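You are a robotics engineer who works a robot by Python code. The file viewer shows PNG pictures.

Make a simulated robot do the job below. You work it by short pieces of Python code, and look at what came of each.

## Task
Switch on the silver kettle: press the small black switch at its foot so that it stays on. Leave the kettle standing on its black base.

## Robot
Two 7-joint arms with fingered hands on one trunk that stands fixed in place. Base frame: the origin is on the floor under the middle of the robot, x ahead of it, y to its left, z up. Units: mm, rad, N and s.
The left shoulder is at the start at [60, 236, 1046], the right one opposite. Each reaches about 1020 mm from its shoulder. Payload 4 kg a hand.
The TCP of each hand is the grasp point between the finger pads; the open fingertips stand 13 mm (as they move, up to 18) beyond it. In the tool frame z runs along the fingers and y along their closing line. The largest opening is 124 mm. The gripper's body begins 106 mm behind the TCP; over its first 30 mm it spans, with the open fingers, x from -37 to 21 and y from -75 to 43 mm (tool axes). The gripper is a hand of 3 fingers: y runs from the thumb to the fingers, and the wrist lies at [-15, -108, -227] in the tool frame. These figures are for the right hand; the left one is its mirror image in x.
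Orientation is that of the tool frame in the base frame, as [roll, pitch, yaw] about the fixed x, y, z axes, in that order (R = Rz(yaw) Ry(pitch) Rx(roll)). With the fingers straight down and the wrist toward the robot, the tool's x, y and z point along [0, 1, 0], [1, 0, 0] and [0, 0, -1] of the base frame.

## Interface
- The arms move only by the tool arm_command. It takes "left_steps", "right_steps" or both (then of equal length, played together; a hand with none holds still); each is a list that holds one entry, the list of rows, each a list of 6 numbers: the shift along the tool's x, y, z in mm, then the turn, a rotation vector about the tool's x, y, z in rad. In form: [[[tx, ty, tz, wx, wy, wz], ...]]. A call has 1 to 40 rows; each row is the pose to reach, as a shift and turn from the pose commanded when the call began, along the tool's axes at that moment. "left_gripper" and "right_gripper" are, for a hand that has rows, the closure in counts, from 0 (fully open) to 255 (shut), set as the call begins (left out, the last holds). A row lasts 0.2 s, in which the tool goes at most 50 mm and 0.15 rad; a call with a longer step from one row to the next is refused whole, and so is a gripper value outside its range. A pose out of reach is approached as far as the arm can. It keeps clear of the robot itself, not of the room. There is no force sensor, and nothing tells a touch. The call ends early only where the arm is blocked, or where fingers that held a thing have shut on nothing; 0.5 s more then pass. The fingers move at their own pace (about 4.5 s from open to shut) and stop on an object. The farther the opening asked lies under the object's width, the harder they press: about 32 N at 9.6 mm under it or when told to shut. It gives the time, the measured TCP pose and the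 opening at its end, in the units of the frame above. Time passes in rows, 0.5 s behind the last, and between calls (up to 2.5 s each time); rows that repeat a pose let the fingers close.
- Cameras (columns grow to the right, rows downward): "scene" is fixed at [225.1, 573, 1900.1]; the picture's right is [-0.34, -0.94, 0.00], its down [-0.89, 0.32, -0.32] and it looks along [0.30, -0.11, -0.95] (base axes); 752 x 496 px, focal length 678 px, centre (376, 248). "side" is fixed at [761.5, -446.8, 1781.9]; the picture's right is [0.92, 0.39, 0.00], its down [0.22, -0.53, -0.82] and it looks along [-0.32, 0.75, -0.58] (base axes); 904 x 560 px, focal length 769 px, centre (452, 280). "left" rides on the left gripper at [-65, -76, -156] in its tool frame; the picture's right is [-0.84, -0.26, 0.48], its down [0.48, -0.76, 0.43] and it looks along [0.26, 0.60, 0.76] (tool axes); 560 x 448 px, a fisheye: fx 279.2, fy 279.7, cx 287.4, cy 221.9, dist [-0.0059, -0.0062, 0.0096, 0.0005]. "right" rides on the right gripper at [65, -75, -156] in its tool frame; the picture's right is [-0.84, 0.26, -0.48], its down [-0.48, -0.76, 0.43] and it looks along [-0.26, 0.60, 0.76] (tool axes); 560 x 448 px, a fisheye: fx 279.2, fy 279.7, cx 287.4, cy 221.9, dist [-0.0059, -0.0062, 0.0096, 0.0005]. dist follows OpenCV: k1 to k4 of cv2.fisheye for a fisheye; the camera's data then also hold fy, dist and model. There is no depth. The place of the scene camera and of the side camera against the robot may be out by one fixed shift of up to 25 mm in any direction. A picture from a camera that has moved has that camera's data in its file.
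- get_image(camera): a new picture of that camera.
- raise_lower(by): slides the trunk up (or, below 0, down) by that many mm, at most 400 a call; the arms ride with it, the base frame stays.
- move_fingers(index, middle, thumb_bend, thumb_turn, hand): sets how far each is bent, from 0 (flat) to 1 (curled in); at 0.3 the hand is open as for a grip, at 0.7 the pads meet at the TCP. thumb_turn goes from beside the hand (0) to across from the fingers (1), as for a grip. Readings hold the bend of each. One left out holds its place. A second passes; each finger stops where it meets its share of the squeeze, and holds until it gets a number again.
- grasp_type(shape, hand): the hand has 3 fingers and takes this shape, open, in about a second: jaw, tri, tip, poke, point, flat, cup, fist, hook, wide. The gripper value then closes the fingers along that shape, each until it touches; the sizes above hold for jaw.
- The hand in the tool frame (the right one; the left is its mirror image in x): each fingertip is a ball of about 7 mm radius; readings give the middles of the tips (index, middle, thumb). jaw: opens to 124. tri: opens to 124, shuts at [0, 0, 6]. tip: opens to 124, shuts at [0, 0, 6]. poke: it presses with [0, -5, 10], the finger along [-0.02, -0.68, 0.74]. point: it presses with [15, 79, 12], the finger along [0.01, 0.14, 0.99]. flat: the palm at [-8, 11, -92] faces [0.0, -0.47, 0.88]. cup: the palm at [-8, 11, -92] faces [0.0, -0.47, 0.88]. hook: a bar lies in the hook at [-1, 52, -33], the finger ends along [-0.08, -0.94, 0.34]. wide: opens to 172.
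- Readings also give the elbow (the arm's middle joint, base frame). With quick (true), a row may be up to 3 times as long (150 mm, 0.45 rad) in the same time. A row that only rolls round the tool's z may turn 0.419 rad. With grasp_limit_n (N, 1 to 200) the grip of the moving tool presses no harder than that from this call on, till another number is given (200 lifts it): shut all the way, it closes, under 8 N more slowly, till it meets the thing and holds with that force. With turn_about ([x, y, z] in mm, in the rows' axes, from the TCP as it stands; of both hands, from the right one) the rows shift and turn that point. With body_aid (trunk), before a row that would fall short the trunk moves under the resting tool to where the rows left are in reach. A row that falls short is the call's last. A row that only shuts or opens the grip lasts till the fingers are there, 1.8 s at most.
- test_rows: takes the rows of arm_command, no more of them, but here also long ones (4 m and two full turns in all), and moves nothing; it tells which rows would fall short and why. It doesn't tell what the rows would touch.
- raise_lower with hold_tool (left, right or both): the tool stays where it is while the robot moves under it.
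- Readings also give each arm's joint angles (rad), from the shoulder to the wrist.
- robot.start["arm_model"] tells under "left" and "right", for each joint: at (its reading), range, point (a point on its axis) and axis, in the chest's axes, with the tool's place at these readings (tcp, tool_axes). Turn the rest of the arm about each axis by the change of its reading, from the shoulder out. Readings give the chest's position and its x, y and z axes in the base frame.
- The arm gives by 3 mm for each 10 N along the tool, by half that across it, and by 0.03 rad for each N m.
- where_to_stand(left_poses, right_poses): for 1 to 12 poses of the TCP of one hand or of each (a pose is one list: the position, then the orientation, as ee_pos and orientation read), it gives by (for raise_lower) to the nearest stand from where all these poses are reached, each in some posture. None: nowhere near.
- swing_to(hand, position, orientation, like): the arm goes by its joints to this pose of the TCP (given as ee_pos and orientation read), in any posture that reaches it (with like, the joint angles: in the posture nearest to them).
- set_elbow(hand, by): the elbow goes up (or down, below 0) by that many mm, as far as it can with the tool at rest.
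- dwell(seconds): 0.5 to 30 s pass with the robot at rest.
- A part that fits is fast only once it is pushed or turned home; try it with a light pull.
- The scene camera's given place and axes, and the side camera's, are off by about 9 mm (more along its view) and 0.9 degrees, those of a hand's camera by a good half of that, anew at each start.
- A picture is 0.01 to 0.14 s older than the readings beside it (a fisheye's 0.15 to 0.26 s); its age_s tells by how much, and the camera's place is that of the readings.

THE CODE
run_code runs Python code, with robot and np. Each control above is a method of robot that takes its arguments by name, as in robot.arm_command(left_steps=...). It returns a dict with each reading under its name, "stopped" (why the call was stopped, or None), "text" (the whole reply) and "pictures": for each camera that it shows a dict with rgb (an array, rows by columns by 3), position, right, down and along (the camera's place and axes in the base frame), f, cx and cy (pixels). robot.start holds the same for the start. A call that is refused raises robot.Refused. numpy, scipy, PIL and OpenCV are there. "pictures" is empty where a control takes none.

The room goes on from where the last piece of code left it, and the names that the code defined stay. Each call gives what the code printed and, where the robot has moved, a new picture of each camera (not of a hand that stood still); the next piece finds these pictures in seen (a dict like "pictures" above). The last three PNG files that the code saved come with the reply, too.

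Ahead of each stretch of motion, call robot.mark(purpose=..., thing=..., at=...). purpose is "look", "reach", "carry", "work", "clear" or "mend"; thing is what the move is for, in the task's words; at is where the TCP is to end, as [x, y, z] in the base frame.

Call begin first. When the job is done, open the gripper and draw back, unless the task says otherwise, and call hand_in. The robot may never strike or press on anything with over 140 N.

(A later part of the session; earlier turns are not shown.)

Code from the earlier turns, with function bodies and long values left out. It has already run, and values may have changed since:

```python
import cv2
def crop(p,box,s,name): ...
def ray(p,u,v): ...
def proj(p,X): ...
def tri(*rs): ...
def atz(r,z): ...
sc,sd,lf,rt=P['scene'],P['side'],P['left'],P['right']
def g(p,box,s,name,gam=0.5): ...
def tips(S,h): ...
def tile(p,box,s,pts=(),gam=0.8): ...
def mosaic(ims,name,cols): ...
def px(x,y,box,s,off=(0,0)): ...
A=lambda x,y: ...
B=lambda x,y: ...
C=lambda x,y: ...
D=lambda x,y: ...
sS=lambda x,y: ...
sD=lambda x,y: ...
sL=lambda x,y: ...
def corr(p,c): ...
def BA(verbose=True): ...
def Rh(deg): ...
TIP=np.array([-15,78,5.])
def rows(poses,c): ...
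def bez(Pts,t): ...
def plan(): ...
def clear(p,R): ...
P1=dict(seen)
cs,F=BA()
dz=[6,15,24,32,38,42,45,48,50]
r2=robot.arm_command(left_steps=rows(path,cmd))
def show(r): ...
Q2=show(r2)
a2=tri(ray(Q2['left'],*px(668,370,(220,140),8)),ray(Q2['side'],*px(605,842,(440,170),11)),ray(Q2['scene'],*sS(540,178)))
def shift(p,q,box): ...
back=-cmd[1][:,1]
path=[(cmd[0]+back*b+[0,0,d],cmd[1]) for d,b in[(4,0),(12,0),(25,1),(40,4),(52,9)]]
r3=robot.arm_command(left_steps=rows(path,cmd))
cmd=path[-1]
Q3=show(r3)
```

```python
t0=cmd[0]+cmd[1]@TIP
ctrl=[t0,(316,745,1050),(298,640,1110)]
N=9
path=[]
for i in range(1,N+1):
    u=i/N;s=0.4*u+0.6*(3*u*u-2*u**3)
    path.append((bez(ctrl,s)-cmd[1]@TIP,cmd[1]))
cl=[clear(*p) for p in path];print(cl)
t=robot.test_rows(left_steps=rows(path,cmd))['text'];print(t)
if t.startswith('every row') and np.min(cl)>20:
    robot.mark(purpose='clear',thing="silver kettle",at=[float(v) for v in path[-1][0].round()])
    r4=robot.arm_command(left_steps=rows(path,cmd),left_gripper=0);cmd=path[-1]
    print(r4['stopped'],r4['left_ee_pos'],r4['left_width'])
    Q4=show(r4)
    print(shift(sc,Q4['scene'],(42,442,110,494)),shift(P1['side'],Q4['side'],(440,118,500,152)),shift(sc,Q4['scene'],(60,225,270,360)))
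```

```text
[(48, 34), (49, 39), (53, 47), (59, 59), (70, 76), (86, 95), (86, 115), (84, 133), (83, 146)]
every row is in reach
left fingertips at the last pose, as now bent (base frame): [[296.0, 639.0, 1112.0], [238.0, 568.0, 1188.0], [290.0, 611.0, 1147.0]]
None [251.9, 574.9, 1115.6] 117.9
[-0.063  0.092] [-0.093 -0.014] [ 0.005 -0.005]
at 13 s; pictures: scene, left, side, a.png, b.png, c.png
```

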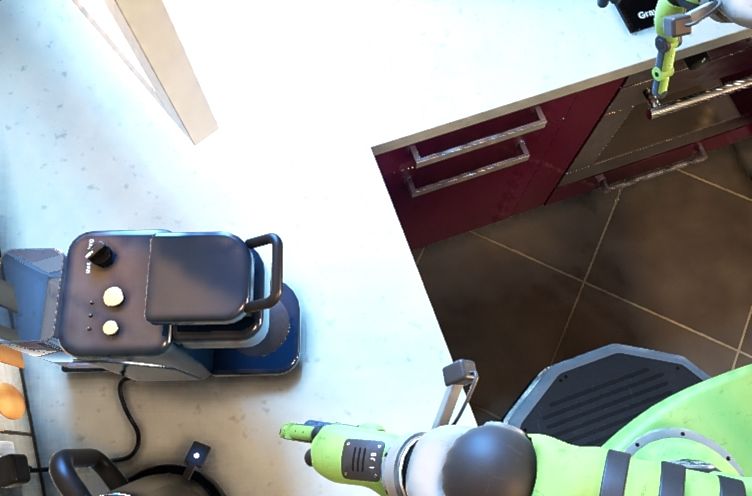

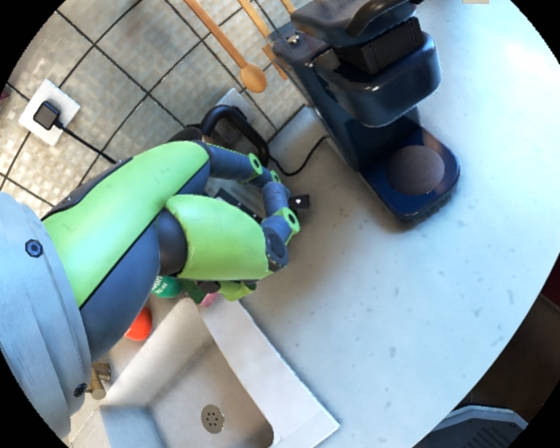

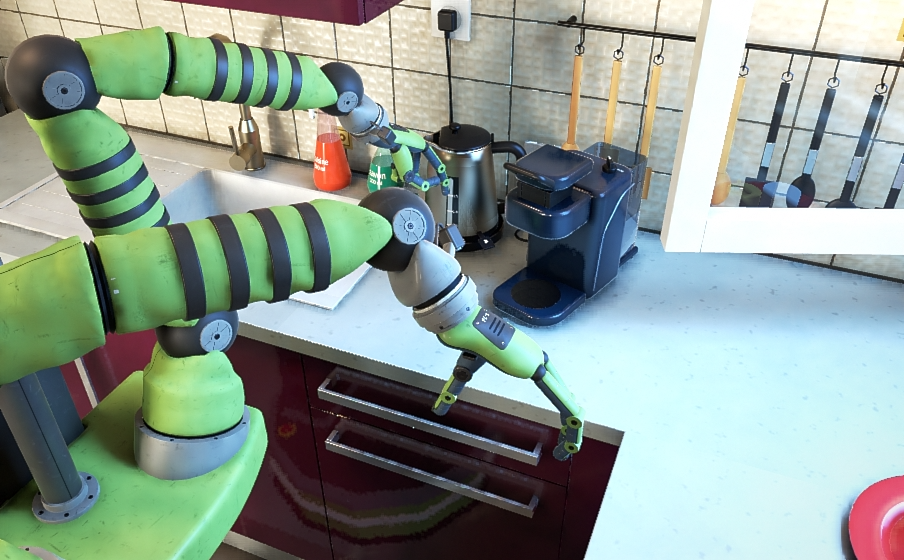

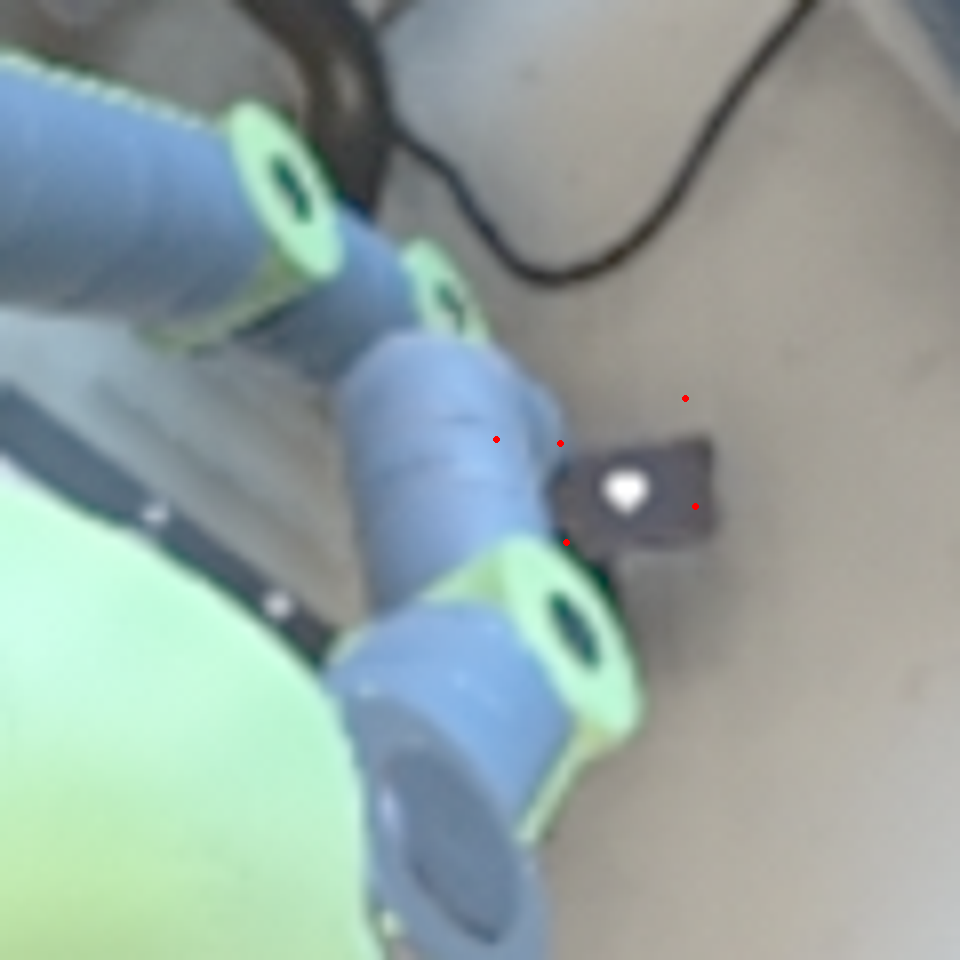

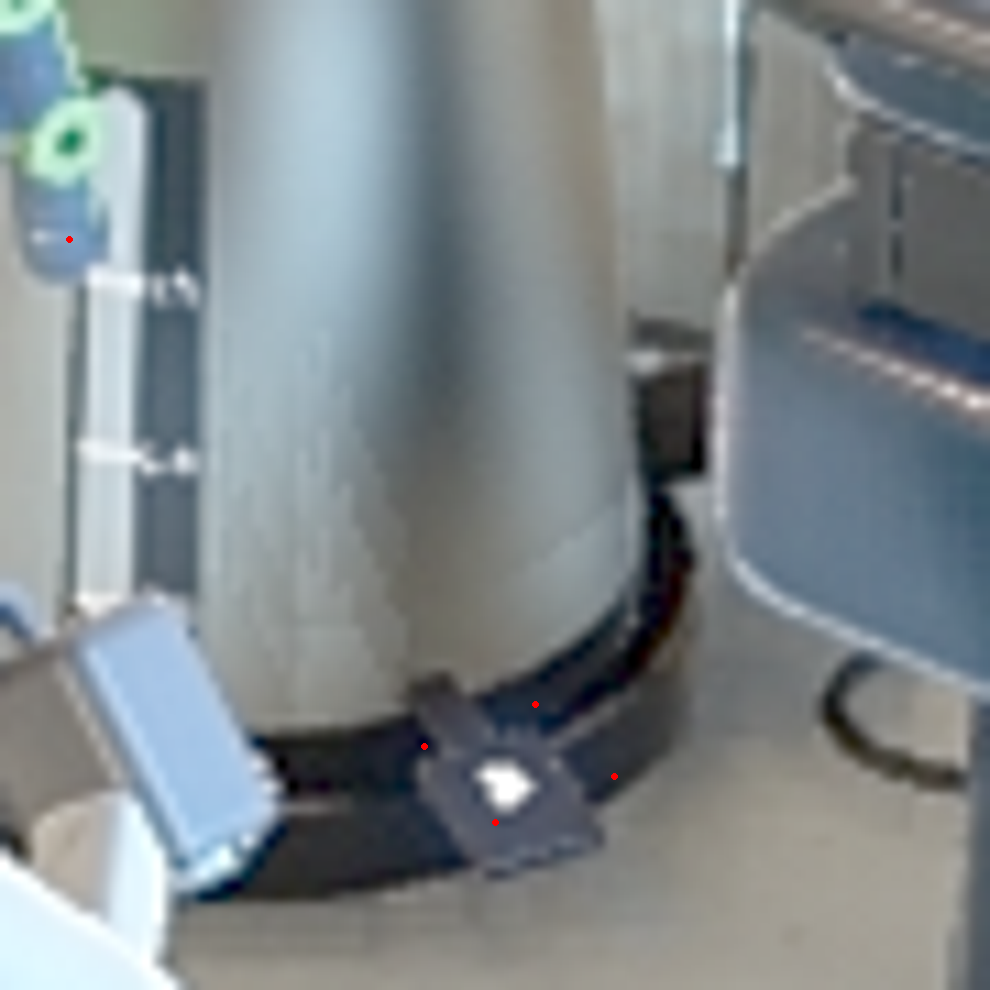

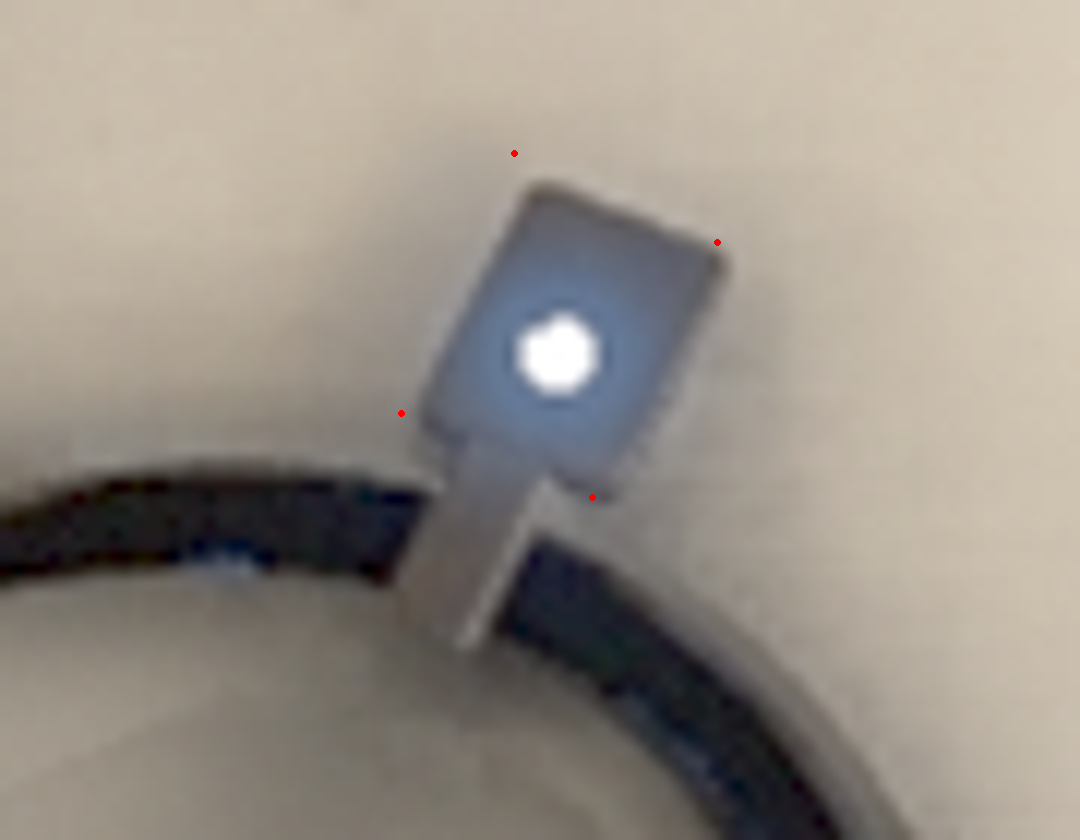

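Request:
hand_in()

```text
Handed in.
```

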